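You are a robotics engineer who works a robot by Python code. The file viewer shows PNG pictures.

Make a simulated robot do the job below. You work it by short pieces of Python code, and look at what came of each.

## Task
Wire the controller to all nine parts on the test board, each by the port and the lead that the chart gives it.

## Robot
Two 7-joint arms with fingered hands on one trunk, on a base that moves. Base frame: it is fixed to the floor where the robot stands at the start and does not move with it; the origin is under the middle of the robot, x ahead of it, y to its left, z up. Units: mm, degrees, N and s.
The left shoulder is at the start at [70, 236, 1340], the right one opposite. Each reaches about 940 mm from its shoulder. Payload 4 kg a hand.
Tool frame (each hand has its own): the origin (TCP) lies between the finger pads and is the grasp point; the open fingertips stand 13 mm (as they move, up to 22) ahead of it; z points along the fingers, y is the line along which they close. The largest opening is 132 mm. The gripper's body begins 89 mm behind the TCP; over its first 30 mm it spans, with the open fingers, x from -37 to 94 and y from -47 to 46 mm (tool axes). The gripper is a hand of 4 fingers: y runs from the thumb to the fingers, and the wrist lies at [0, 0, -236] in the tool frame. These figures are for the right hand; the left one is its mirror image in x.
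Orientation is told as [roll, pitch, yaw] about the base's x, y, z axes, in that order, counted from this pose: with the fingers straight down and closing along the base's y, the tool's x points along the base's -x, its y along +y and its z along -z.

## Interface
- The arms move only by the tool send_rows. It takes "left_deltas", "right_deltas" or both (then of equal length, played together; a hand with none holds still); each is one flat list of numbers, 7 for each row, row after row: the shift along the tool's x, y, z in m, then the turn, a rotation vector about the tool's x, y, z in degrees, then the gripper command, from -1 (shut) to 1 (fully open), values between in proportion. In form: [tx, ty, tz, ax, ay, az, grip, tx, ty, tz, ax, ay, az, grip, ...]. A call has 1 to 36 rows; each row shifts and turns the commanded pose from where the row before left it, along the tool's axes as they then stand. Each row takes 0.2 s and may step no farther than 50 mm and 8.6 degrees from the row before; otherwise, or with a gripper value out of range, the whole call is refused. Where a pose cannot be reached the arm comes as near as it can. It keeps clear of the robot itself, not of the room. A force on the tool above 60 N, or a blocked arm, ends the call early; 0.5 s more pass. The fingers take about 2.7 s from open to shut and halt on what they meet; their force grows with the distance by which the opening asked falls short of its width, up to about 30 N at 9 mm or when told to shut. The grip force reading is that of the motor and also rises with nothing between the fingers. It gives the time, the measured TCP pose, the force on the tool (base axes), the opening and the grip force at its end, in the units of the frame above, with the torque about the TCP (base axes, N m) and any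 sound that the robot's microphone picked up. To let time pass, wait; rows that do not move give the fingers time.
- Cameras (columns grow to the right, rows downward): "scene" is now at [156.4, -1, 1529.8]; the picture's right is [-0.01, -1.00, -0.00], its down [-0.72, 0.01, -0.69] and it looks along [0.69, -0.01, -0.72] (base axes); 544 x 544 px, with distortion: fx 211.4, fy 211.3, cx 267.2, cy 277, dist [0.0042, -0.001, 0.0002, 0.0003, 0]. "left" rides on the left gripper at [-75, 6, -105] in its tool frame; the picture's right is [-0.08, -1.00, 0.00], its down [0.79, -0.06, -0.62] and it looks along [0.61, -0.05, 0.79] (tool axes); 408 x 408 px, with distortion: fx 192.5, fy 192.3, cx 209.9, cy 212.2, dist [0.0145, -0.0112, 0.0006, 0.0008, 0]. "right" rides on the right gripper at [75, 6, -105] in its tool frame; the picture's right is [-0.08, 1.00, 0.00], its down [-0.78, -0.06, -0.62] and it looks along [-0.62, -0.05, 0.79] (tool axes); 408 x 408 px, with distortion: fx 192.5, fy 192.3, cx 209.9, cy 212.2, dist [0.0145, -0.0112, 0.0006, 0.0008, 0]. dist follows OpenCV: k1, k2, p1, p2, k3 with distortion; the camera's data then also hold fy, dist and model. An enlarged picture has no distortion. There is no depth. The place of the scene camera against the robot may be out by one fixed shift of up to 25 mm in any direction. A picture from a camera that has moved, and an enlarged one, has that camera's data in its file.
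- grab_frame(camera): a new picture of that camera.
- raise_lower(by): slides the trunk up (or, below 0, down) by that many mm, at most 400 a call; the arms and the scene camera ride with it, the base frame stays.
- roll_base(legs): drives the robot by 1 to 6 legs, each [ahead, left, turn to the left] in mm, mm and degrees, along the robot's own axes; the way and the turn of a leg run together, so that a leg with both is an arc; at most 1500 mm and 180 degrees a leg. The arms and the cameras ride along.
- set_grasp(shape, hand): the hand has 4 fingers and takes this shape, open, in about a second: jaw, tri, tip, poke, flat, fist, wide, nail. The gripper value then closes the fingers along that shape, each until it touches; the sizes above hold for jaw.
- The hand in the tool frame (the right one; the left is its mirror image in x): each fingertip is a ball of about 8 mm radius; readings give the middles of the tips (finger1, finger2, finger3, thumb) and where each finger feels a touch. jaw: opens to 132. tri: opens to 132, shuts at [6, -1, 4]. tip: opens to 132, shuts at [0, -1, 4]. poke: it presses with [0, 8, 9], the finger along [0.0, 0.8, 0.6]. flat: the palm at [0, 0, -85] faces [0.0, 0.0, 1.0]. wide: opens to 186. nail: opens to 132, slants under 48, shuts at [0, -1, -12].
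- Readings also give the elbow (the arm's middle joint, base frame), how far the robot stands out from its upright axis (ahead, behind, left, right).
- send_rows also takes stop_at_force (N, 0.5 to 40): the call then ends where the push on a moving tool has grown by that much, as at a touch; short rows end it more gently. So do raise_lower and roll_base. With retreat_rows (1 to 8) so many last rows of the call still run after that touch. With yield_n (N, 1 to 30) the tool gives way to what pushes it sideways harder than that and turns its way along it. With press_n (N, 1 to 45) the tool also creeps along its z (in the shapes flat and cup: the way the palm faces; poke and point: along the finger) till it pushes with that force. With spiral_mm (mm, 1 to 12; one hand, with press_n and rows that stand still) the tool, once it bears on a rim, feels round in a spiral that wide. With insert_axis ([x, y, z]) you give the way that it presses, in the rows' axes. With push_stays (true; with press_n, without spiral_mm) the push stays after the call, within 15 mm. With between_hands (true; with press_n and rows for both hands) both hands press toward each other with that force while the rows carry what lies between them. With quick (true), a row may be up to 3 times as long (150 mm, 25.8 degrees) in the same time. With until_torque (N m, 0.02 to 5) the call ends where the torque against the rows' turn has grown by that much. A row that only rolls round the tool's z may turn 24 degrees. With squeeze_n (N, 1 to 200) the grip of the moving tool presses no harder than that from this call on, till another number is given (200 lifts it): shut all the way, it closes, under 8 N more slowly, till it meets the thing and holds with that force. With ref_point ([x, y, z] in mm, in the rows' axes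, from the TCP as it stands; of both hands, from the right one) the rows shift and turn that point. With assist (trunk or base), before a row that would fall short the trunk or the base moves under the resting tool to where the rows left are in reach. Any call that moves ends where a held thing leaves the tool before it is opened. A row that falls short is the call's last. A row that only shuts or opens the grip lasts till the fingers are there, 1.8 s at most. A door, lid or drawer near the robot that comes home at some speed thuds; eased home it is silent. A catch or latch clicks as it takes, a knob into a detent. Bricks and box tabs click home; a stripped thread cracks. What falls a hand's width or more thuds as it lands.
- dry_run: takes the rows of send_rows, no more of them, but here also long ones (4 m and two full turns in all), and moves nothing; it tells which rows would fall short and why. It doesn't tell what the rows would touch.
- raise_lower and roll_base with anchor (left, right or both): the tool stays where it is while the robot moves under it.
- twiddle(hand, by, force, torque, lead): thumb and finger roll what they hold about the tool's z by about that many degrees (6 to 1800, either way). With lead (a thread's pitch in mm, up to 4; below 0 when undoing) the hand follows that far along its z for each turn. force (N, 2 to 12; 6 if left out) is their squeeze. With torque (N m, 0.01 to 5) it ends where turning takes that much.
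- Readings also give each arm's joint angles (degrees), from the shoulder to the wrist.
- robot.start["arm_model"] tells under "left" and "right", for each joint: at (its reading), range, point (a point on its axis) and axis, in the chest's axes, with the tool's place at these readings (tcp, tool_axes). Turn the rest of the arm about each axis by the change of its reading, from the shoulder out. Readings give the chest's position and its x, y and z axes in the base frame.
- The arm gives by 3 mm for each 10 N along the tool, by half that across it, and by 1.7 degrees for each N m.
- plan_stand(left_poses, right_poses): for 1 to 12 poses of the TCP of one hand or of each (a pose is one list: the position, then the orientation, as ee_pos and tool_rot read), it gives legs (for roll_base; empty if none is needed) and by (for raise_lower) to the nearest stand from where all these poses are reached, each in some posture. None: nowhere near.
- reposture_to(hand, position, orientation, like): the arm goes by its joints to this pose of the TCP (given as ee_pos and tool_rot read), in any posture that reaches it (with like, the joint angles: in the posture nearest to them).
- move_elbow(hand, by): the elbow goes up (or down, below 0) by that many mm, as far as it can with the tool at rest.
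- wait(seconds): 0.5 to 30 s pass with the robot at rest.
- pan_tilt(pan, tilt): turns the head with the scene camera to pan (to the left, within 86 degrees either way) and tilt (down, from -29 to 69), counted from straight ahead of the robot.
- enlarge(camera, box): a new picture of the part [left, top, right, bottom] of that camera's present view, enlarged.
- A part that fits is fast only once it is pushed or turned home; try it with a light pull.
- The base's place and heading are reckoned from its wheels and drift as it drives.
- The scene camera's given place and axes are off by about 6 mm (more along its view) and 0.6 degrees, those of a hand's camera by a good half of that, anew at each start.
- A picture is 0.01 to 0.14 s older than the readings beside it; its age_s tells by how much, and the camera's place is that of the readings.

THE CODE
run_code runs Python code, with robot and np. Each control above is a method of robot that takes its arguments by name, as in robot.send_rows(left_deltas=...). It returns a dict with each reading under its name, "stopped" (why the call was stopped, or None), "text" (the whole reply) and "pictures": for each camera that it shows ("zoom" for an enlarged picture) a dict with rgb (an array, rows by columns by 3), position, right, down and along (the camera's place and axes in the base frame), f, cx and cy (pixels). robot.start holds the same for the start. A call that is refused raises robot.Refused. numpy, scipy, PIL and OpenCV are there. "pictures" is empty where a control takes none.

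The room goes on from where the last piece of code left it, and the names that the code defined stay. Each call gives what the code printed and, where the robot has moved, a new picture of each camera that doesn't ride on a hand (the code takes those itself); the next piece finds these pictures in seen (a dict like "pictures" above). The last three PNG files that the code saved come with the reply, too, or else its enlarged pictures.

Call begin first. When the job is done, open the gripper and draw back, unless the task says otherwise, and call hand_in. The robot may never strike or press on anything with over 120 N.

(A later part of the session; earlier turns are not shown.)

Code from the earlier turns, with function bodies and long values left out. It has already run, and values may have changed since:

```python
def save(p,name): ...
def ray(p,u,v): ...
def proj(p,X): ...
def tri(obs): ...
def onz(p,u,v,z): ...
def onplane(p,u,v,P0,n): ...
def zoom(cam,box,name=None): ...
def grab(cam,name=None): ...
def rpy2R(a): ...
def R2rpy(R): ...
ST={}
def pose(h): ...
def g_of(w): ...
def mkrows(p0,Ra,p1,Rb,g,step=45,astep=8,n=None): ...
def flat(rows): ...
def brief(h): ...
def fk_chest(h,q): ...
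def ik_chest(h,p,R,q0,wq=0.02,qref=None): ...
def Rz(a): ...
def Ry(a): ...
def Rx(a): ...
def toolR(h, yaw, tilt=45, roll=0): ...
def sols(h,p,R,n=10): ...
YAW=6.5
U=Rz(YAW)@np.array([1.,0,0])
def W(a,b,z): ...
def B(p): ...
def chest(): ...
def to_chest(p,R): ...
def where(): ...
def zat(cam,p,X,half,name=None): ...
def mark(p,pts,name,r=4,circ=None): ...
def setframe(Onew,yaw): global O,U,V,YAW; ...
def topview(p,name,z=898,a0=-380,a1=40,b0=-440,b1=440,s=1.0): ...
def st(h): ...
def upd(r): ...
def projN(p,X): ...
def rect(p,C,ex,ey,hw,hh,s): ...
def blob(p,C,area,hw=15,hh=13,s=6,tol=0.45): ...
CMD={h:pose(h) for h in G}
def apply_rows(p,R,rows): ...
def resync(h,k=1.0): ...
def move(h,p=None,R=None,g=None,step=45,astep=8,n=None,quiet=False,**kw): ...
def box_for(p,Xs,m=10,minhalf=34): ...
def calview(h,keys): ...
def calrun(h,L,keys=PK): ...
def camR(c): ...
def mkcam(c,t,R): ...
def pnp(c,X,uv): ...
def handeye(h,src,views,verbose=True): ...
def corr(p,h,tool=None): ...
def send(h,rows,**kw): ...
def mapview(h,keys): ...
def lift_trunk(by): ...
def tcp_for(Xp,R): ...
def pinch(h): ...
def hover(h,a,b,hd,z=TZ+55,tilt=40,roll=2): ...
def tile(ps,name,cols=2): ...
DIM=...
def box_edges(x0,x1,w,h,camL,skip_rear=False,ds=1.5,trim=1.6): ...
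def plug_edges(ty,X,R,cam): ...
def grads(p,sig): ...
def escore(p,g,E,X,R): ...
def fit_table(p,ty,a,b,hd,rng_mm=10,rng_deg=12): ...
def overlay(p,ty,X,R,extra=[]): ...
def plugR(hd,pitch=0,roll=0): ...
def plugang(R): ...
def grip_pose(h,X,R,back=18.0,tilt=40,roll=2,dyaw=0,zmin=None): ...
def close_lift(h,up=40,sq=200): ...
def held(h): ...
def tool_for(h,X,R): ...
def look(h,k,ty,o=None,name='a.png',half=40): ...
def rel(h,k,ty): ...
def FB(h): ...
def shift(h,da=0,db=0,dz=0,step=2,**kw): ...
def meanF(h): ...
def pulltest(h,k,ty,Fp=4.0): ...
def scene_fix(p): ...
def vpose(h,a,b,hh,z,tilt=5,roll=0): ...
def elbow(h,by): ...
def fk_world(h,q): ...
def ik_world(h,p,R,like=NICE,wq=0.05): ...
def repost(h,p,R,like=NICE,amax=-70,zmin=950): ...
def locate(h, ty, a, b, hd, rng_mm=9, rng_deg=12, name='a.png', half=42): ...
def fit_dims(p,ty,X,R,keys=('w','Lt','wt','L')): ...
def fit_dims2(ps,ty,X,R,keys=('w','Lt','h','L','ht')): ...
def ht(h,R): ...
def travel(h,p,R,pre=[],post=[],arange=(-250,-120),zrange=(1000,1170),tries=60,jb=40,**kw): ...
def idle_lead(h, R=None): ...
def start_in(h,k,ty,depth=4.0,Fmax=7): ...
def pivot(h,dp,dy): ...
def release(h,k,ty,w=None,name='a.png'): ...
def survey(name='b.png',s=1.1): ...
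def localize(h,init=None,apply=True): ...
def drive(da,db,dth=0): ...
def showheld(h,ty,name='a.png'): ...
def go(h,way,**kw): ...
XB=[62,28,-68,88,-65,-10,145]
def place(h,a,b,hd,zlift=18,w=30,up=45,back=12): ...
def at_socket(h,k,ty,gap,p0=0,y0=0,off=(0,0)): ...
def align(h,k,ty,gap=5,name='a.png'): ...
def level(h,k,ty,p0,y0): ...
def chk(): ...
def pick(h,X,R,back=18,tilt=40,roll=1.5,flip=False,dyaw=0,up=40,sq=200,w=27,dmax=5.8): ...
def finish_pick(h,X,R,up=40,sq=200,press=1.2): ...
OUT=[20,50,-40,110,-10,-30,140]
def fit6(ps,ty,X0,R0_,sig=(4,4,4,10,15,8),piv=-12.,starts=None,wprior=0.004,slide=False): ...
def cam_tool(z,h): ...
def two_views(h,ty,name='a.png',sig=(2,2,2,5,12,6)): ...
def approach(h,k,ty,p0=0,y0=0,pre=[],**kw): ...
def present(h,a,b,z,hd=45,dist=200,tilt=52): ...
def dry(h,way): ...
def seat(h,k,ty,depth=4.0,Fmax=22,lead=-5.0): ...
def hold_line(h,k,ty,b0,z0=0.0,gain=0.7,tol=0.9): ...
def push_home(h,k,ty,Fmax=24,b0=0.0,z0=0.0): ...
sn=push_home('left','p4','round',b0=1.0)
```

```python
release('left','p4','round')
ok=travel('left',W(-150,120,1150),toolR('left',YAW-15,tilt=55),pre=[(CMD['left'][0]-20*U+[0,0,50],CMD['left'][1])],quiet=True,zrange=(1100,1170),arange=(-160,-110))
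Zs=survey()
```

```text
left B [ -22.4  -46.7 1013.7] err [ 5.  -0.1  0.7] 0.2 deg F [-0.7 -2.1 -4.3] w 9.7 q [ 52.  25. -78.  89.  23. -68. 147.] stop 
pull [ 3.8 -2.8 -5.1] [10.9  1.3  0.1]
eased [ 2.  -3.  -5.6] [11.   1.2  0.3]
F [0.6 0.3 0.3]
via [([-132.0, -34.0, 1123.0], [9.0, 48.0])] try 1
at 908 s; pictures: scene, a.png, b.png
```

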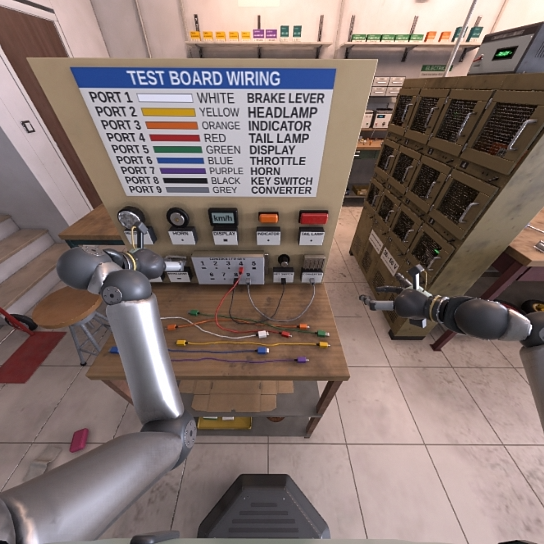

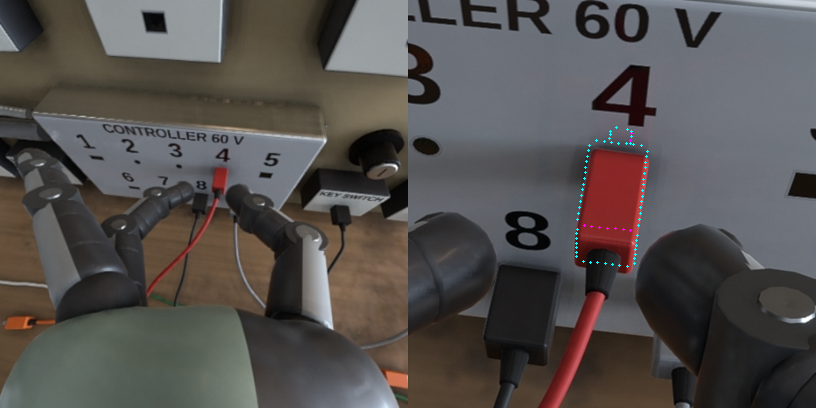

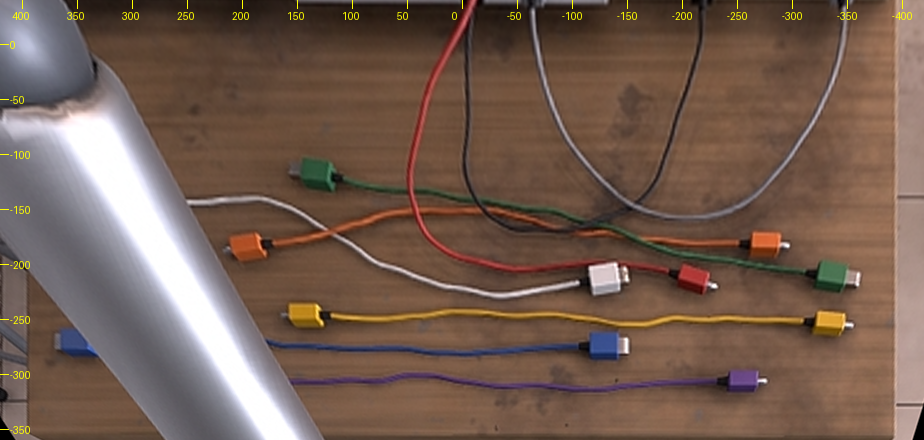

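```python
ok=travel('left',*hover('left',-212,-205,-103,z=935),pre=[],g=g_of(23),quiet=True,zrange=(1050,1120),arange=(-240,-170)) if False else travel('left',*hover('left',-215,-170,-95,z=1010),post=[hover('left',-212,-205,-103,z=935)],g=g_of(23),quiet=True,zrange=(1070,1140),arange=(-240,-170))
if not ok:
    ok=repost('left',*hover('left',-220,-60,-80,z=1080),like=XB,amax=-50,zmin=1020) and go('left',[hover('left',-215,-170,-95,z=1010),hover('left',-212,-205,-103,z=935)],g=g_of(23))
if ok: X,R,z=locate('left','round',-212,-210,-105,half=50);print(ST['left_joint angles'])
```

```text
via [([-237.0, 68.0, 1073.0], [13.0, 63.0]), ([-227.0, 51.0, 1095.0], [-103.0, 45.0])] try 43
left B [-236.3   66.1 1077.3] err [ -9.4  15.4 -17.8] 100.3 deg F [ 0.2 -0.9  0.7] w 21.5 q [-10.  10. -15. 140.  23. -67.  79.] stop 
q [ 63.  44. -53. 103. -74.   3. 151.] e 0.0 amax -106 zmin 1071 b -206..176
left [-221.1  -56.4 1083.6] [ 64.  45. -54. 105. -74.   3. 152.] None
left B [-214.  -166.4 1013.9] err [-0.1  1.   0.6] 0.2 deg F [ 0.2 -0.3  0.7] w 21.5 q [ 65.  27. -65.  86. -71.   3. 135.] stop 
left B [-209.1 -202.9  937.3] err [ 1.4 -0.4 -1. ] 0.3 deg F [-0.5  0.2 -0.1] w 21.5 q [ 64.  18. -71.  68. -67.   7. 119.] stop 
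located front [-218.  -222.4 -108.6] score 0.60
[64.1, 17.6, -71.3, 68.5, -67.4, 6.8, 118.8]
at 917 s; pictures: scene, a.png
```

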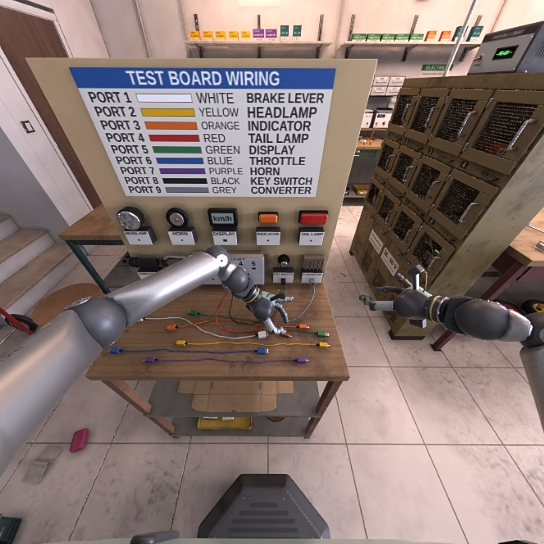

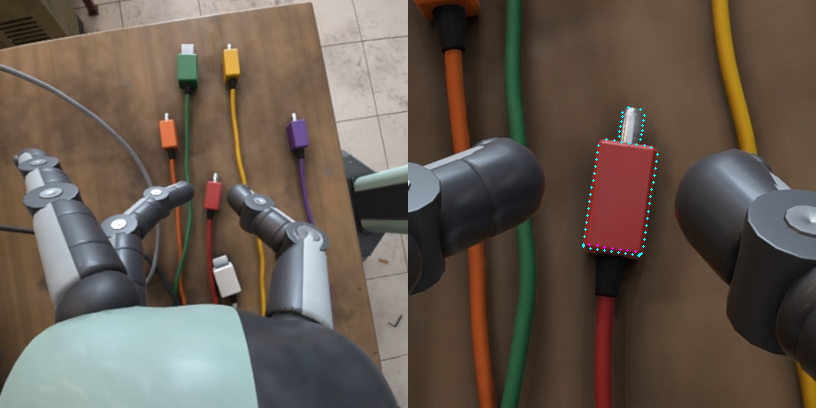

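```python
ok=pick('left',X,R,back=18.5,tilt=45,roll=2.5,up=40,w=22)
z=showheld('left','round','b.png')
if ok:
    ph,po=present('left',-135,-190,1090,hd=45,tilt=48)
    ok=go('left',[hover('left',-190,-200,-85,z=1020,tilt=46),ph],step=25,astep=5)
    ok=ok and travel('right',*po,g=g_of(50),arange=(-250,-190),zrange=(1020,1090))
    if ok: za,zb,p2=two_views('left','round')
```

```text
left B [-210.2 -200.9  895.9] err [0.  1.2 5.6] 0.1 deg F [-0.2  0.3  1.2] w 20.9 q [ 63.  14. -75.  55. -66.  17. 104.] stop stopped in row 7 (left hand): the force on the tool changed by as much as was asked; the c
pinch at [-212.  -203.5  892.9] rel plug [-19.9  -0.3   5.1] [None, None, None, [6.4, -22.7, 14.9]]
pressed [0.3 0.4 0.9] [-19.8  -0.5   4.9]
[[-22.9, 80.9, 3.5], [0.4, 11.4, 5.0], [22.8, 85.2, 0.6], [-0.3, -15.2, 2.7]] w 8.7 gf 13.2 [None, [0.4, 5.9, 5.4], None, [0.2, -7.6, 3.4]] F [0.6, -0.1, 0.1]
left B [-190.8 -199.3 1023. ] err [-1.5 -2.4  0. ] 0.1 deg F [ 0.4  0.3 -0.1] w 8.7 q [ 59.  25. -58.  87. -65.  -4. 140.] stop 
left B [-137.  -187.2 1093.2] err [-0.5 -0.1  0.4] 0.3 deg F [ 0.1  0.4 -1.2] w 8.6 q [ 50.  17. -39.  99. -72. -43. 173.] stop 
right B [-206.6 -269.8 1025.5] err [-0.5 -0.3  0.4] 0.4 deg F [-0.8 -0.5  0.6] w 49.4 q [ -5.  17.   8. 112. -53.  -8. 117.] stop 
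fit [-122.1 -204.1 1087.7] [-46.1  -0.9  -5.8] 0.51 pinch in plug [-19.5  -0.6   3. ] idle lead 2.6 gf 13.3
at 930 s; pictures: scene, b.png, a.png
```

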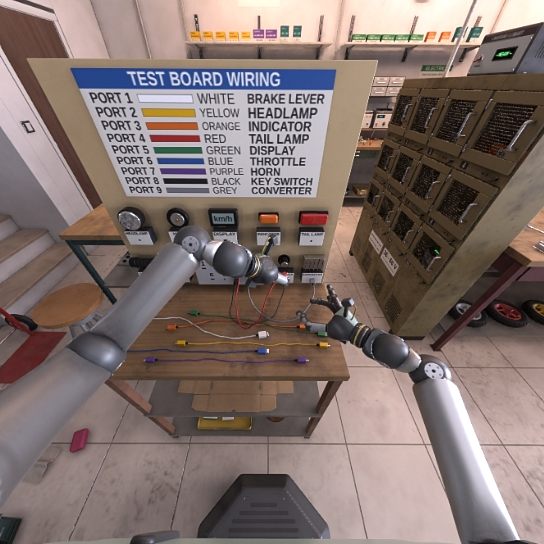

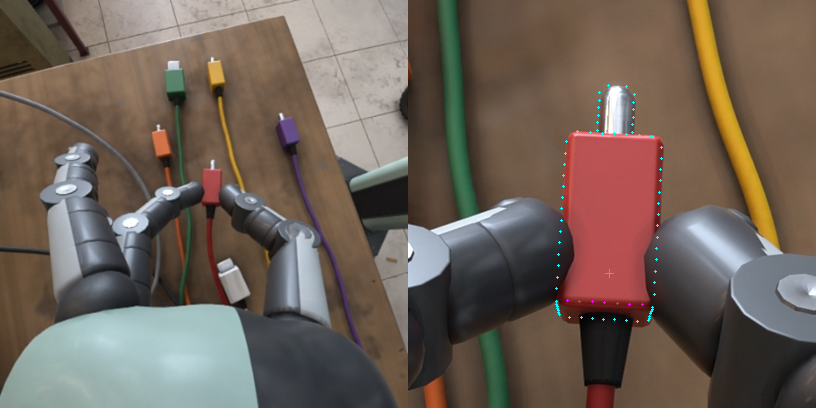

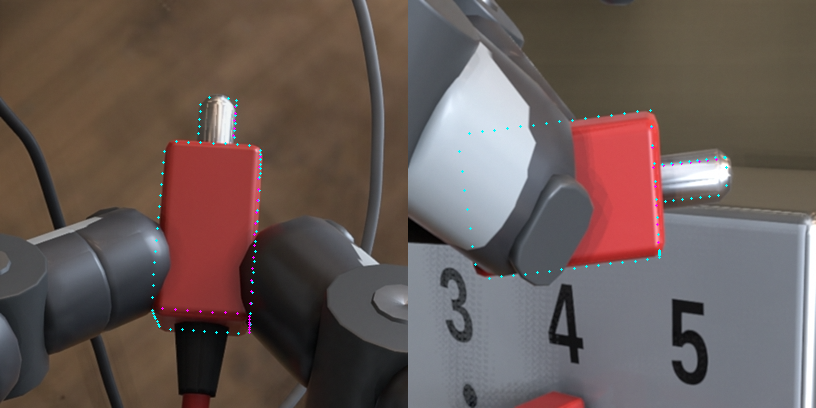

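```python
go('right',[(W(-230,-400,1030),toolR('right',YAW+35,tilt=70)),(W(-200,-600,1080),toolR('right',YAW+15,tilt=60))],quiet=True)
p,R=at_socket('left','tail','round',50)
d=None
for pre in ([],[hover('left',-130,-230,-20,z=1110,tilt=58)],[hover('left',-130,-200,-35,z=1090,tilt=65),hover('left',-110,-260,-5,z=1130,tilt=58)]):
    t=dry('left',pre+[(p+[0,0,30],R),at_socket('left','tail','round',7)]);print(t.split('\n')[0][:200])
    if t.startswith('every'):
        d=approach('left','tail','round',pre=pre);break
print(ST['left_joint angles'])
```

```text
every row is in reach
ang [-0.2  0.4  0.1] tip [-6.7 -1.7 -0.9] socket [-0.2  3.3  7.   6.8 35.6]
[ 0.7  1.9 -0.7]
ang [-0.1  0.2  0.1] tip [-4.4 -0.5 -1.4] socket [-0.9 -0.4  6.7  6.7 33.2]
[-0.6  1.4  1.6]
[65.1, -17.9, -52.9, 54.3, -10.8, -83.0, 151.6]
at 938 s; pictures: scene, a.png
```

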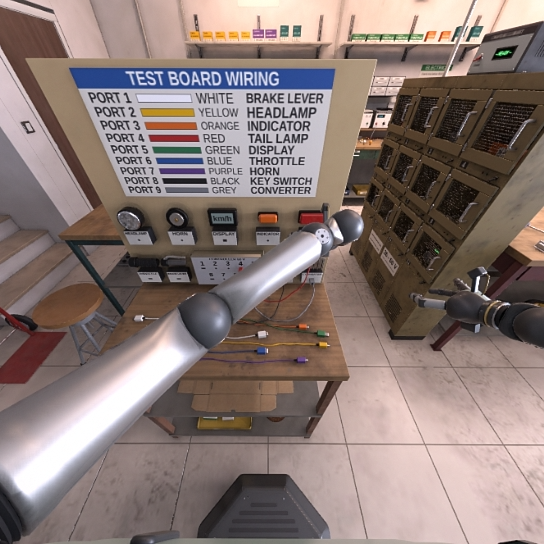

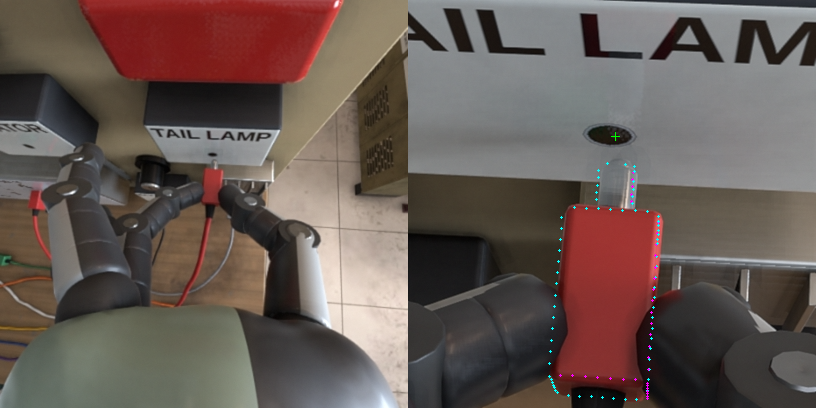

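```python
def seat(h,k,ty,depth=4.0,Fmax=22,lead=-5.0,z0=0.0,y1=1.0):
    rr,F=start_in(h,k,ty,depth=depth,Fmax=6.5)
    za,zb=look(h,k,ty,name='b.png')
    if rr[0]<1.8: print('NOT IN');return False
    b0=rel(h,k,ty)[1];n=0 if lead is None else idle_lead(h)-lead
    if n>0:
        dp=float(np.clip(n/0.5,3,18))
        for part in range(2):
            pivot(h,dp/2,y1/2)
            for i in range(3):
                e=hold_line(h,k,ty,b0,z0,gain=0.9)
                if not e.any(): break
                shift(h,0,*e,step=0.8)
            print('  ',rel(h,k,ty),FB(h))
    sn=push_home(h,k,ty,Fmax=Fmax,b0=b0,z0=z0);print('snap',sn)
    za,zb=look(h,k,ty);return sn
shift('left',0,1.6,1.2)
sn=seat('left','tail','round',lead=None)
```

```text
[-2.6  3.5 -0.1] [-0.6 -0.4  0.5]
   [-0.2  2.  -1.5] [-1.3  0.   0.7]
   [ 1.   2.5 -0.6] [-1.3  1.3  0. ]
   [ 1.6  2.4 -0.1] [-2.8  2.2  0.4]
   [ 1.9  3.2 -1.8] [-1.9  0.5  0.3]
   [ 2.2  1.2 -0.4] [-5.1  1.9  0.3]
   [ 3.6  2.4 -0.7] [-4.7  1.5 -0.4]
   [ 4.5  2.3 -0.3] [-6.2  2.   0.5]
socket seen None | plug tip rel [ 4.5  2.3 -0.3] [-0.   0.4  0.2]
   [ 4.9  2.1 -0.7] [-7.4  2.9  0.2] 
   [6.  2.9 0.2] [-9.8  3.9  0.1] 
SOUND: heard: snap
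   [9.3 2.5 0.1] [-8.9  2.8  0.1] 
   [10.5  2.9 -0.2] [-9.7  1.7 -0.1] 
   [10.5  2.9 -0.2] [-9.1  2.6  0.4] 
   [10.6  2.9 -0.3] [-11.9   2.5  -1.1] 
   [10.8  2.7 -0.3] [-15.7   1.8  -0.1] 
snap True
socket seen None | plug tip rel [10.8  2.7 -0.3] [-0.   0.4  0.2]
at 950 s; pictures: scene, b.png, a.png
```

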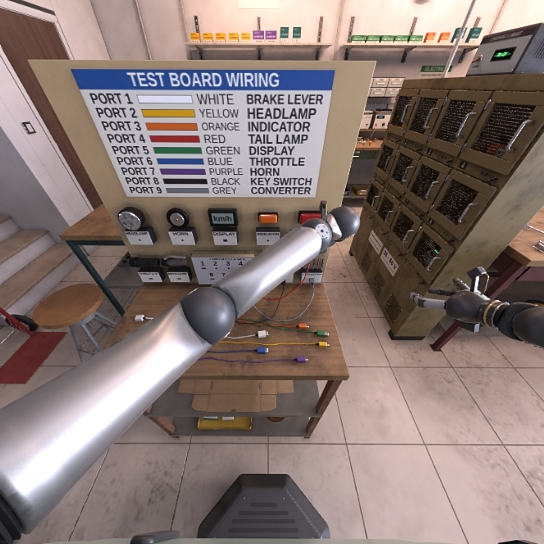

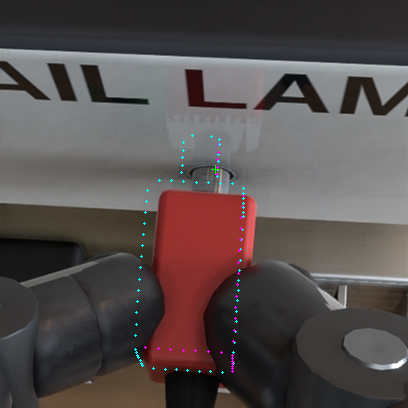

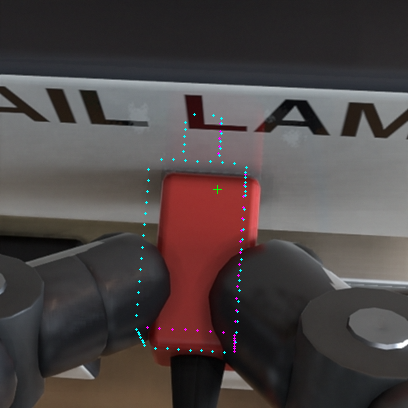

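```python
release('left','tail','round')
ok=travel('left',W(-130,130,1170),toolR('left',YAW+5,tilt=52),pre=[(CMD['left'][0]-30*U+[0,0,15],CMD['left'][1])],quiet=True,zrange=(1150,1200),arange=(-140,-100))
ok=travel('left',W(-160,380,1130),toolR('left',YAW+15,tilt=52),quiet=True,zrange=(1120,1200),arange=(-160,-100))
Zs=survey();print(ST['left_joint angles'],ST['right_joint angles'])
```

```text
pull [3.9 0.8 0.9] [10.   2.5 -1.9]
eased [-1.6  1.3 -0.3] [ 9.7  3.2 -0.9]
F [-0.1 -0.4  0.2]
[35.2, -7.0, 48.6, 114.6, -13.7, -90.3, 65.2] [-6.3, 43.0, 35.1, 110.3, -65.6, -17.1, 148.5]
at 968 s; pictures: scene, a.png, b.png
```

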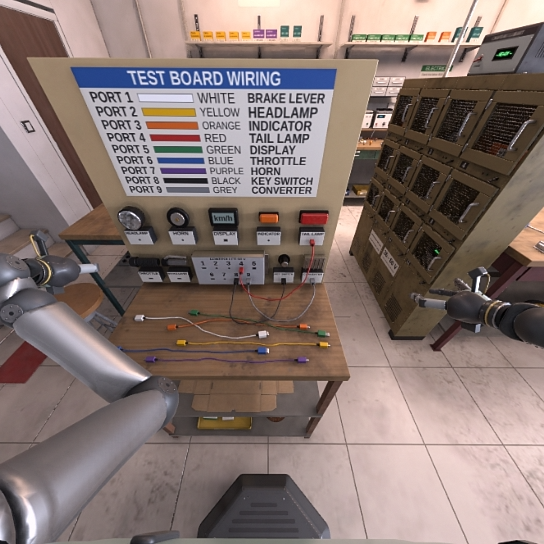

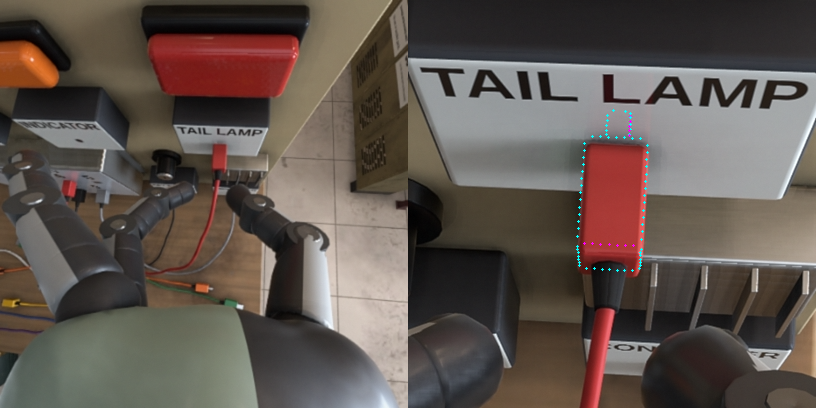

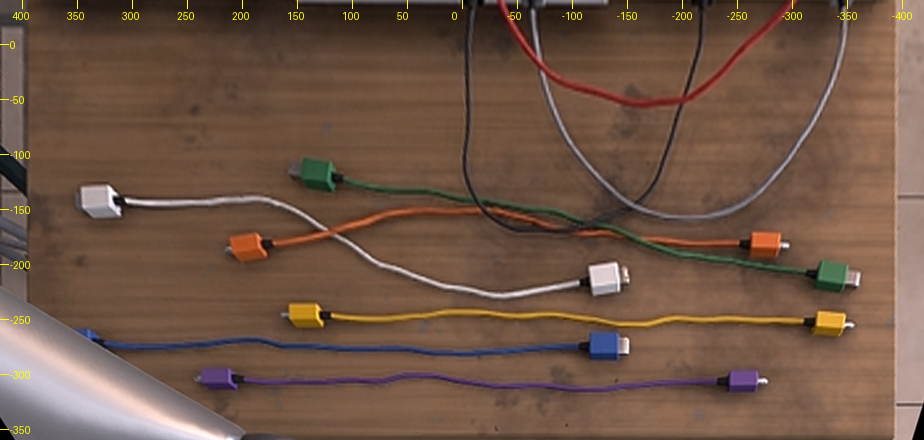

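```python
repost('left',W(-200,330,1100),toolR('left',YAW-20,tilt=60),like=OUT,amax=-50,zmin=1030)
go('right',[(W(-230,-450,1130),toolR('right',YAW+35,tilt=60))],quiet=True)
drive(-15,140)
ok=travel('right',W(-150,10,1090),toolR('right',YAW+40,tilt=62),quiet=True,zrange=(1100,1160),arange=(-240,-200),pre=[(W(-220,-80,1110),toolR('right',YAW+45,tilt=58))])
localize('right');print(ST['right_joint angles'])
ok=travel('right',*hover('right',-135,110,78,z=1000),post=[hover('right',-125,125,80,z=940)],g=g_of(27),quiet=True,zrange=(1030,1090),arange=(-200,-150))
if ok: X,R,z=locate('right','sq',-118,130,80);print(ST['right_joint angles'])
```

```text
q [-21.  63.  32. 109. -47.  -2. 157.] e 0.0 amax -148 zmin 1093 b 288..599
left [-200.6  330.  1100.4] [-21.  62.  32. 110. -49.  -3. 156.] None
base [-790.9    5.4   -0.1] None
localize n 13 shift [-1.23, -3.16, 0.5, -0.21] res 0.20
[29.4, 20.2, -26.1, 110.2, -50.7, -44.0, 148.1]
located front [-117.1  141.8   81.4] score 0.64
[57.3, 1.6, -43.8, 47.6, -66.3, -20.7, 115.0]
at 981 s; pictures: scene, a.png
```

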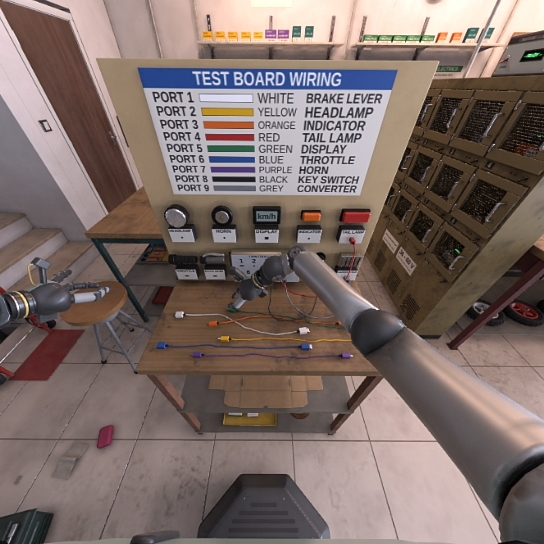

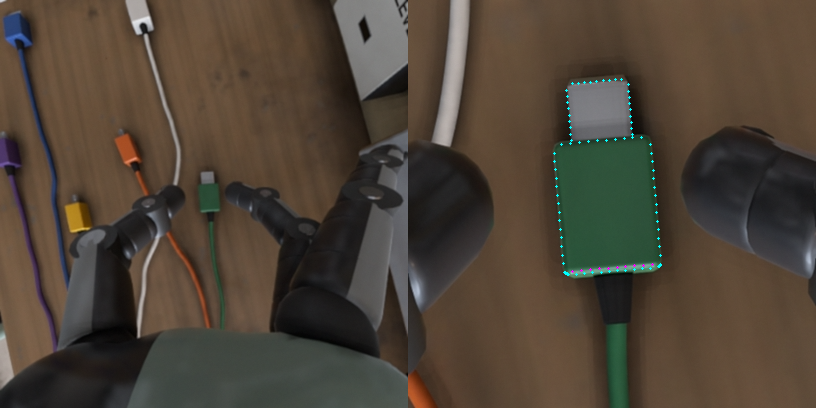

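```python
ok=pick('right',X,R,back=18.5,tilt=44,roll=2,up=40)
z=showheld('right','sq','b.png')
if ok:
    ok=go('right',[hover('right',-190,125,85,z=950,tilt=45),hover('right',-260,110,88,z=955,tilt=48)],step=15,astep=5)
    ok=ok and go('right',[hover('right',-250,60,70,z=1040,tilt=50)],step=15,astep=5)
    Zs=survey('a.png')
```

```text
right B [-118.8  119.1  895.3] err [-0.1 -1.7  4.9] 0.2 deg F [0.2 0.3 0.5] w 27.4 q [ 56.   0. -45.  37. -61. -12. 104.] stop stopped in row 7 (right hand): the force on the tool changed by as much as was asked; the 
pinch at [-119.3  122.2  892.2] rel plug [-19.8  -0.8   4.4] [None, None, None, [-6.3, -25.8, 13.4]]
pressed [ 0.1 -0.1  2. ] [-18.9  -0.8   3.6]
[[23.4, 79.0, 3.2], [0.0, 14.1, 5.2], [-22.7, 84.0, 1.7], [-0.2, -17.0, 2.7]] w 15.1 gf 13.6 [None, [0.3, 9.0, 5.6], None, [-0.5, -10.0, 4.4]] F [-0.1, 0.0, -0.6]
right B [-189.7  122.8  952.5] err [-0.3  0.9 -0.5] 0.4 deg F [-0.6 -0.7 -0.4] w 15.1 q [ 47.   7. -40.  68. -71. -22. 119.] stop 
right B [-260.6  107.1  956. ] err [-1.4  0.3 -1.8] 0.2 deg F [-0.8 -0.2 -1.1] w 15.1 q [ 39.  15. -41.  87. -72. -18. 126.] stop 
right B [-249.3   57.8 1044.1] err [1.  1.1 1.4] 0.2 deg F [ 0.5 -0.8 -0.1] w 15.1 q [ 39.  24. -36. 108. -72. -26. 152.] stop
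at 995 s; pictures: scene, b.png, a.png
```

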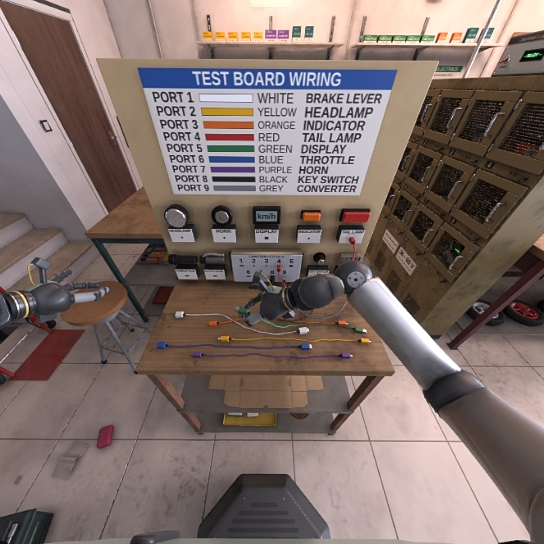

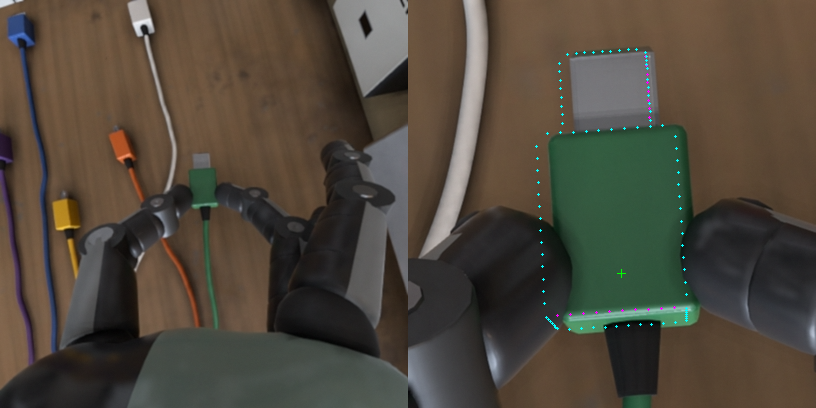

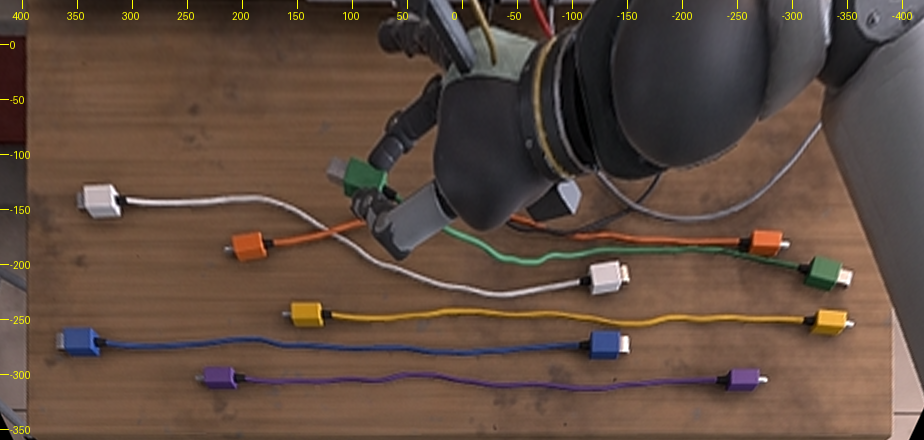

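```python
ph,po=present('right',-160,20,1075,hd=45,tilt=52)
ok=go('right',[ph],step=25,astep=5)
ok=ok and travel('left',*po,g=g_of(50),arange=(-260,-200),zrange=(1020,1090))
if ok: za,zb,p2=two_views('right','sq');save(p2,'b.png')
```

```text
right B [-163.1   16.9 1076.8] err [-1.4 -0.  -0.8] 0.1 deg F [ 0.2  0.5 -0.5] w 15.1 q [ 40.  23. -33. 107. -66. -42. 165.] stop 
left B [-224.1   98.6 1004.1] err [1.3 0.6 0.3] 0.4 deg F [-1.2 -0.6 -0.6] w 50.4 q [ -4.  32. -14. 113. -28.  -5. 121.] stop 
fit [-147.6   31.7 1074.7] [46.8 -6.9  6.1] 0.45 pinch in plug [-18.2   0.4   3.1] idle lead 3.2 gf 13.7
at 999 s; pictures: scene, a.png, b.png
```

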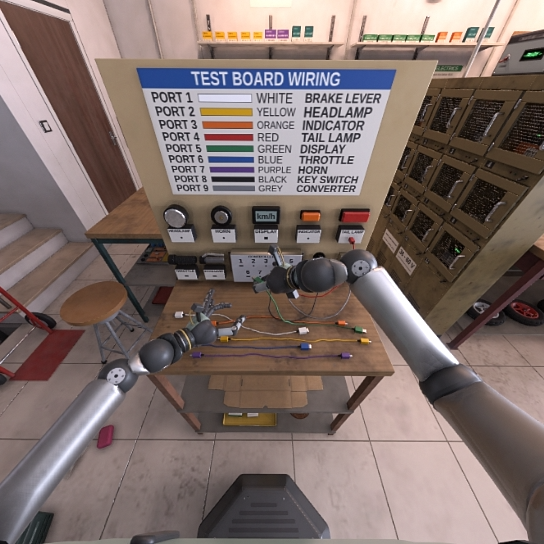

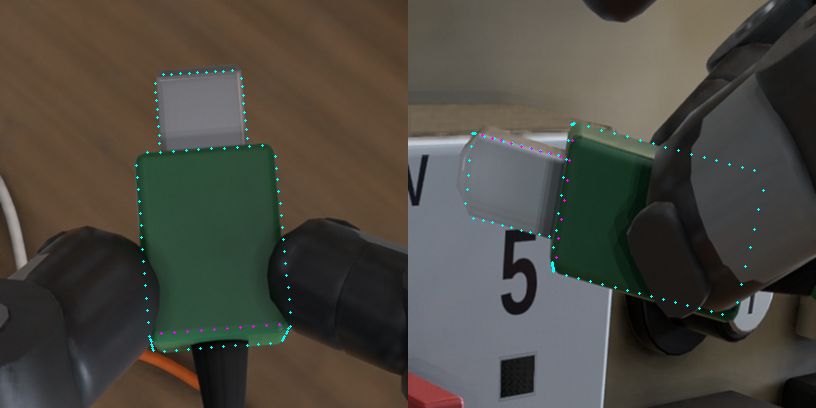

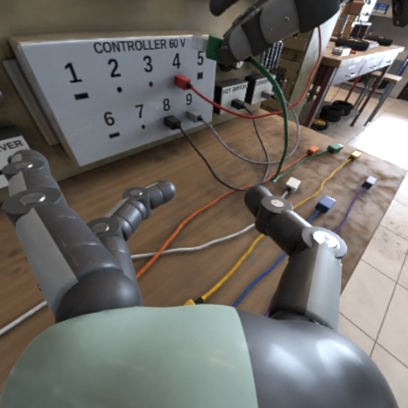

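```python
pl=corr(grab('left'),'left')
go('left',[(W(-220,250,1050),toolR('left',YAW-35,tilt=70))],quiet=True)
p,R=at_socket('right','p5','sq',50)
d=None
for pre in ([],[hover('right',-140,-30,10,z=1075,tilt=58)],[hover('right',-130,-30,0,z=1075,tilt=60)]):
    t=dry('right',pre+[(p+[0,0,30],R),at_socket('right','p5','sq',7)]);print(t.split('\n')[0][:200])
    if t.startswith('every'):
        d=approach('right','p5','sq',pre=pre);break
pr=corr(grab('right','b.png'),'right');ps=scene_fix(grab('scene'));zs=scene_fix(zat('scene',ps,W(10,-213,1005),46,'c.png'))
p0,Ra=pose('right');print([B(p0+Ra@np.array(ST['right_fingertips'][i])) for i in(0,2)])
```

```text
every row is in reach
ang [ 0.  -0.1  0.2] tip [-7.   0.9 -0.2] socket [ -0.4   0.6  12.8   9.  114.1]
[ 1.  -0.5 -0.1]
ang [-0.1 -0.1  0.2] tip [-6.5  0.5 -1.4] socket [ -1.    2.3  13.2   9.  117.4]
[1.5 0.4 0.3]
[array([ -24. , -171.6, 1037. ]), array([ -59.3, -180.7, 1005.7])]
at 1005 s; pictures: scene, a.png, b.png, c.png
```

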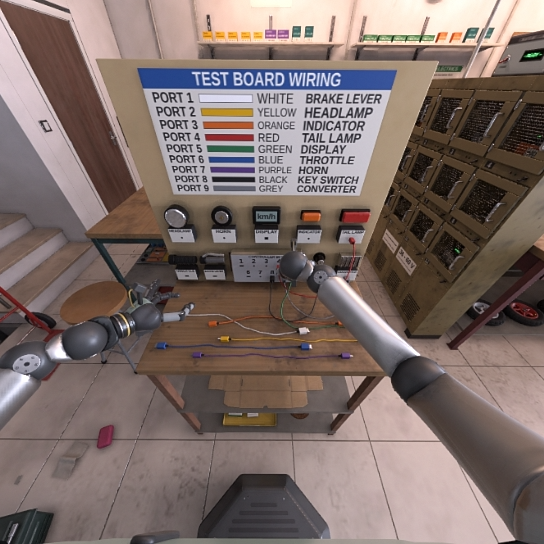

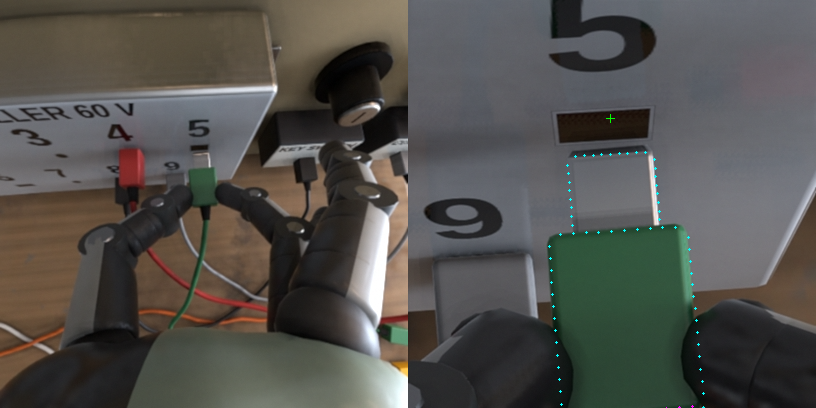

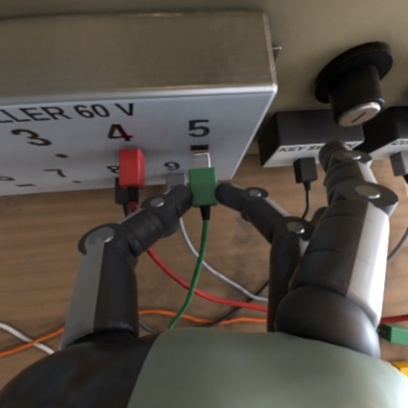

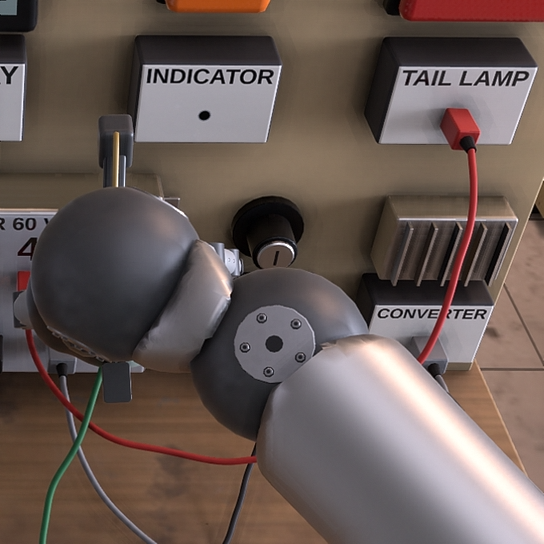

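```python
K,e=tri([(pr,360,114),(zs,277,258)]);print('key face',B(K),e)
Kb=B(K);tipf=np.array([-24+21+8,-171.6,1037]);op=np.array([-24+21-9+8,-196,1044])
print('idle home',tipf,'idle opened',op)
if Kb[0]>0 or Kb[2]<1012:
    shift('right',*(d*0.8))
    sn=seat('right','p5','sq',lead=None,Fmax=25)
```

```text
key face [  14.1 -214.7 1014.9] [0.61, 0.61]
idle home [   5.  -171.6 1037. ] idle opened [  -4 -196 1044]
   [-2.5  0.5  0. ] [0.5 0.9 0.2]
   [1.4 1.1 0.6] [-1.8  0.9 -0.4]
   [3.5 0.4 0.1] [-3.2  2.5 -0.5]
   [4.  0.6 0.5] [-4.6  1.  -1. ]
   [3.7 0.6 1.7] [-7.4  0.3 -0.7]
socket seen None | plug tip rel [3.7 0.6 1.7] [-0.1 -0.1  0.2]
   [5.  1.2 1.6] [-5.6 -0.4  1.2] 
   [ 5.1  0.7 -0. ] [-7.   0.8  1.3] 
   [5.6 0.7 0.4] [-8.5  1.2  1.7] 
   [ 6.7  0.2 -0.6] [-10.    0.6   0.3] 
   [8.  1.5 0.4] [-13.3   0.1   0.4] 
   [9.5 1.8 0.2] [-14.6   1.3   0.2] 
   [9.8 1.8 0.2] [-15.1   1.5   0.4] 
SOUND: heard: snap
   [12.3  1.7 -0.9] [-11.5   1.6   1.7] 
   [12.6  1.7 -0.9] [-13.6   1.6   0.7] 
   [12.8  1.8 -0.9] [-16.7   1.8   0.8] 
snap True
socket seen None | plug tip rel [12.8  1.8 -0.9] [ 0.2 -0.1  0.2]
at 1017 s; pictures: scene, b.png, a.png
```

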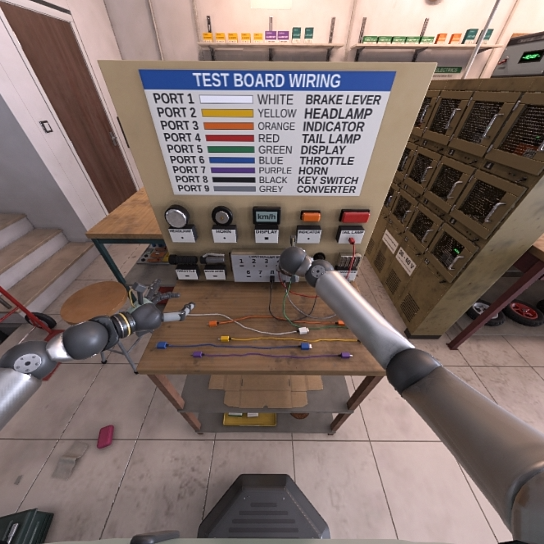

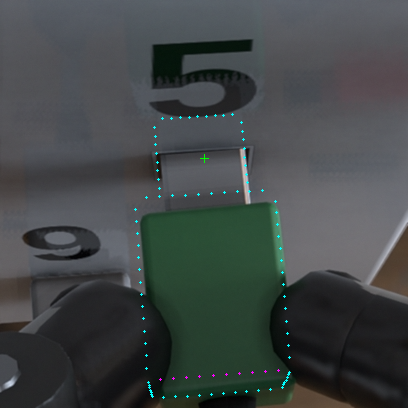

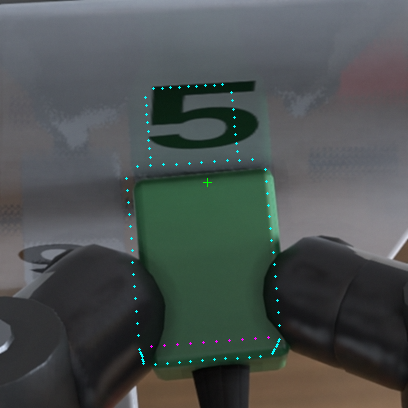

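```python
import inspect
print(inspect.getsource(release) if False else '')
release('right','p5','sq')
print(st('right')); print(st('left'))
```

```text
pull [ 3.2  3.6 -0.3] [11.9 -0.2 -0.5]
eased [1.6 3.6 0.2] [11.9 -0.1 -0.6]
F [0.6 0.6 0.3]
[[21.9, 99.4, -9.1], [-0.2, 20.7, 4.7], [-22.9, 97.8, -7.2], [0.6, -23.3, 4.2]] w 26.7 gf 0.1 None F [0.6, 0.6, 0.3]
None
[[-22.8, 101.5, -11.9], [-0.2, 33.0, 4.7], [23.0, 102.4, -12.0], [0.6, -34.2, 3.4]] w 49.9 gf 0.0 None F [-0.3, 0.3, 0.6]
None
at 1029 s; pictures: scene, a.png
```

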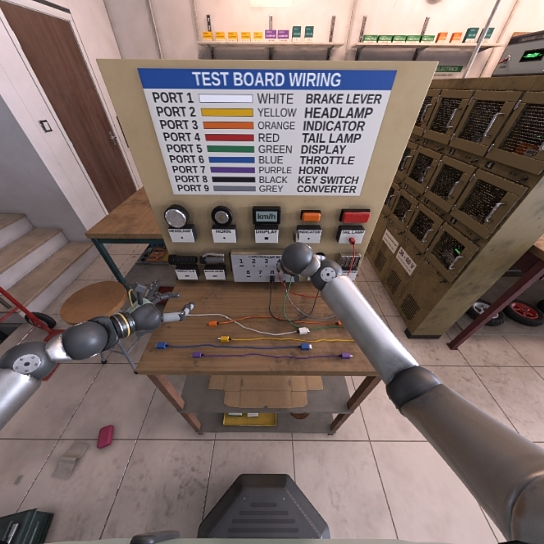

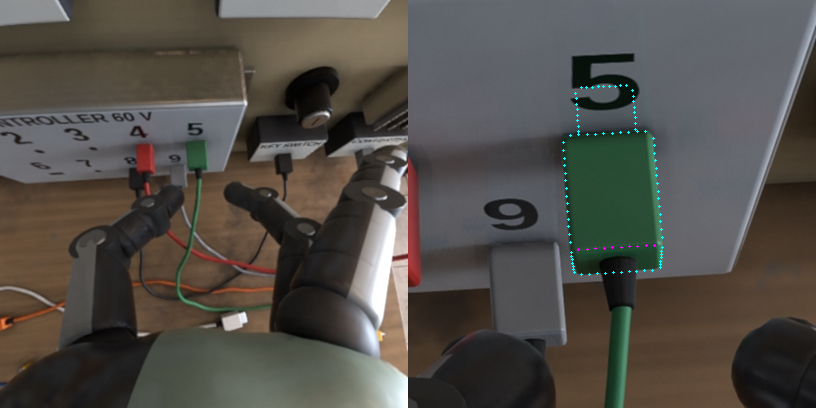

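```python
for h in ('left','right'):
    p,R=pose(h); print(h,B(p).round(1),R.round(2))
```

```text
save (p, name)
ray (p, u, v)
proj (p, X)
tri (obs)
onz (p, u, v, z)
onplane (p, u, v, P0, n)
zoom (cam, box, name=None)
grab (cam, name=None)
rpy2R (a)
R2rpy (R)
upd (r)
pose (h)
g_of (w)
mkrows (p0, Ra, p1, Rb, g, step=45, astep=8, n=None)
flat (rows)
brief (h)
fk_chest (h, q)
ik_chest (h, p, R, q0, wq=0.02, qref=None)
Rz (a)
Ry (a)
Rx (a)
toolR (h, yaw, tilt=45, roll=0)
sols (h, p, R, n=10)
W (a, b, z)
B (p)
chest ()
to_chest (p, R)
send (h, rows, **kw)
move (h, p=None, R=None, g=None, step=45, astep=8, n=None, quiet=False, **kw)
dry (h, way)
where ()
zat (cam, p, X, half, name=None)
mark (p, pts, name, r=4, circ=None)
corr (p, h, tool=None)
pinch (h)
tcp_for (Xp, R)
setframe (Onew, yaw)
topview (p, name, z=898, a0=-380, a1=40, b0=-440, b1=440, s=1.0)
st (h)
go (h, way, **kw)
projN (p, X)
rect (p, C, ex, ey, hw, hh, s)
blob (p, C, area, hw=15, hh=13, s=6, tol=0.45)
apply_rows (p, R, rows)
resync (h, k=1.0)
box_for (p, Xs, m=10, minhalf=34)
calview (h, keys)
calrun (h, L, keys=['p1', 'p2', 'p3', 'p4', 'p5', 'p6', 'p7', 'p8', 'p9'])
camR (c)
mkcam (c, t, R)
pnp (c, X, uv)
handeye (h, src, views, verbose=True)
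_send (h, rows, **kw)
mapview (h, keys)
lift_trunk (by)
hover (h, a, b, hd, z=937.0, tilt=40, roll=2)
tile (ps, name, cols=2)
box_edges (x0, x1, w, h, camL, skip_rear=False, ds=1.5, trim=1.6)
plug_edges (ty, X, R, cam)
grads (p, sig)
escore (p, g, E, X, R)
fit_table (p, ty, a, b, hd, rng_mm=10, rng_deg=12)
overlay (p, ty, X, R, extra=[])
plugR (hd, pitch=0, roll=0)
plugang (R)
fit6 (ps, ty, X0, R0_, sig=(4, 4, 4, 10, 15, 8), piv=-12.0, starts=None, wprior=0.004, slide=False)
grip_pose (h, X, R, back=18.0, tilt=40, roll=2, dyaw=0, zmin=None)
close_lift (h, up=40, sq=200)
held (h)
present (h, a, b, z, hd=45, dist=200, tilt=52)
two_views (h, ty, name='a.png', sig=(2, 2, 2, 5, 12, 6))
tool_for (h, X, R)
at_socket (h, k, ty, gap, p0=0, y0=0, off=(0, 0))
look (h, k, ty, o=None, name='a.png', half=40)
rel (h, k, ty)
FB (h)
shift (h, da=0, db=0, dz=0, step=2, **kw)
meanF (h)
pulltest (h, k, ty, Fp=4.0)
scene_fix (p)
survey (name='b.png', s=1.1)
vpose (h, a, b, hh, z, tilt=5, roll=0)
elbow (h, by)
fk_world (h, q)
ik_world (h, p, R, like=[15, 0, 0, 110, 0, -90, 90], wq=0.05)
repost (h, p, R, like=[15, 0, 0, 110, 0, -90, 90], amax=-70, zmin=950)
locate (h, ty, a, b, hd, rng_mm=9, rng_deg=12, name='a.png', half=42)
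pick (h, X, R, back=18, tilt=40, roll=1.5, flip=False, dyaw=0, up=40, sq=200, w=27, dmax=5.8)
place (h, a, b, hd, zlift=18, w=30, up=45, back=12)
fit_dims (p, ty, X, R, keys=('w', 'Lt', 'wt', 'L'))
fit_dims2 (ps, ty, X, R, keys=('w', 'Lt', 'h', 'L', 'ht'))
ht (h, R)
travel (h, p, R, pre=[], post=[], arange=(-250, -120), zrange=(1000, 1170), tries=60, jb=40, **kw)
idle_lead (h, R=None)
align (h, k, ty, gap=5, name='a.png')
start_in (h, k, ty, depth=4.0, Fmax=7)
pivot (h, dp, dy)
push_home (h, k, ty, Fmax=24, b0=0.0, z0=0.0)
release (h, k, ty, w=None, name='a.png')
localize (h, init=None, apply=True)
drive (da, db, dth=0)
showheld (h, ty, name='a.png')
level (h, k, ty, p0, y0)
chk ()
finish_pick (h, X, R, up=40, sq=200, press=1.2)
cam_tool (z, h)
approach (h, k, ty, p0=0, y0=0, pre=[], **kw)
hold_line (h, k, ty, b0, z0=0.0, gain=0.7, tol=0.9)
left [-220.   246.9 1052.4] [[-0.3  0.6  0.8]
 [ 0.2  0.8 -0.5]
 [-0.9 -0.  -0.3]]
right [ -64.4  -98.2 1059.4] [[ 0.7 -0.   0.7]
 [ 0.1 -1.  -0.1]
 [ 0.7  0.1 -0.7]]
at 1029 s; pictures: none, as the robot has not moved
```

```python
h='right'
shift(h,-50,0,25,step=12)
p,R=vpose(h,-200,-260,35,1090,tilt=65)
ok=travel(h,p,R,g=g_of(50),quiet=True);print(ok,B(pose(h)[0]))
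Zs=survey('b.png',s=1.3)
```

```text
True [-204.2 -261.9 1093.2]
at 1033 s; pictures: scene, b.png
```

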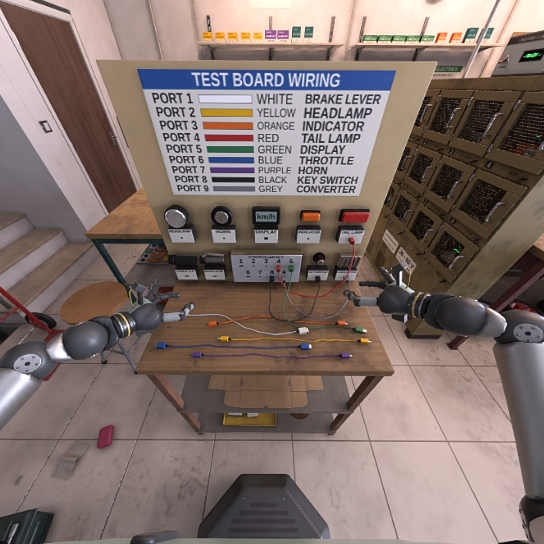

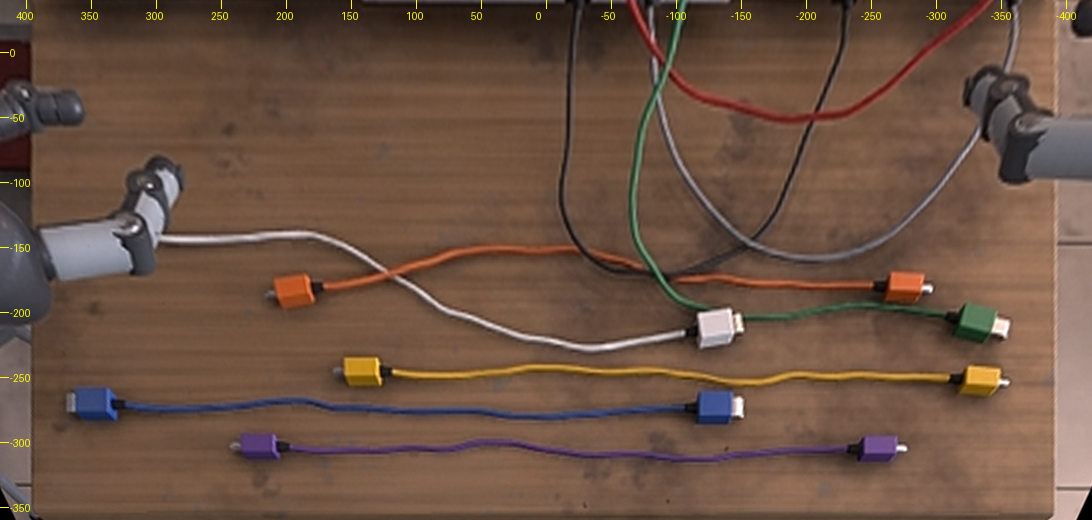

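```python
for hd in (30,45,60,75,90,100):
    p,R=hover('left',-183,195,hd,z=895,tilt=44)
    t=dry('left',[(p+[0,0,120],R),(p,R)]);print('L',hd,t[:150].replace('\n',' | '))
p,R=hover('right',-183,195,100,z=895,tilt=44)
print(dry('right',[(p+[0,0,120],R),(p,R)])[:400])
print(ST['left_joint angles'],ST['right_joint angles'],where())
```

```text
L 30 every row is in reach | left fingertips at the last pose, as now bent (base frame): [[725.0, 249.0, 927.0], [756.0, 188.0, 896.0], [696.0, 233.0, 895.0]
L 45 every row is in reach | left fingertips at the last pose, as now bent (base frame): [[703.0, 233.0, 927.0], [749.0, 183.0, 896.0], [679.0, 211.0, 895.0]
L 60 left hand would fall short: row 19, 20 (row 19: joint 6, 7 at its end (1 is at the shoulder); short by 3.0 mm and 5.0 degrees; another posture of the 
L 75 left hand would fall short: row 19, 20, 21, 22, 23 (row 19: joint 6, 7 at its end (1 is at the shoulder); short by 3.0 mm and 4.0 degrees; another pos
L 90 left hand would fall short: row 18, 19, 20, 21, 22, 23, 24, 25, 26 (row 18: joint 6, 7 at its end (1 is at the shoulder); short by 2.0 mm and 4.0 degr
L 100 left hand would fall short: row 18, 19, 20, 21, 22, 23, 24, 25, 26, 27, 28 (row 18: joint 6, 7 at its end (1 is at the shoulder); short by 2.0 mm and 
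every row is in reach
right fingertips at the last pose, as now bent (base frame): [[872.0, 184.0, 926.0], [806.0, 166.0, 896.0], [880.0, 152.0, 895.0], [740.0, 153.0, 894.0]]
[-9.8, 47.9, 4.1, 120.4, -35.5, -9.4, 141.9] [4.4, 33.6, 18.9, 118.5, -69.5, -18.3, 146.4] [-789.7    5.4    0.1]
at 1033 s; pictures: scene
```

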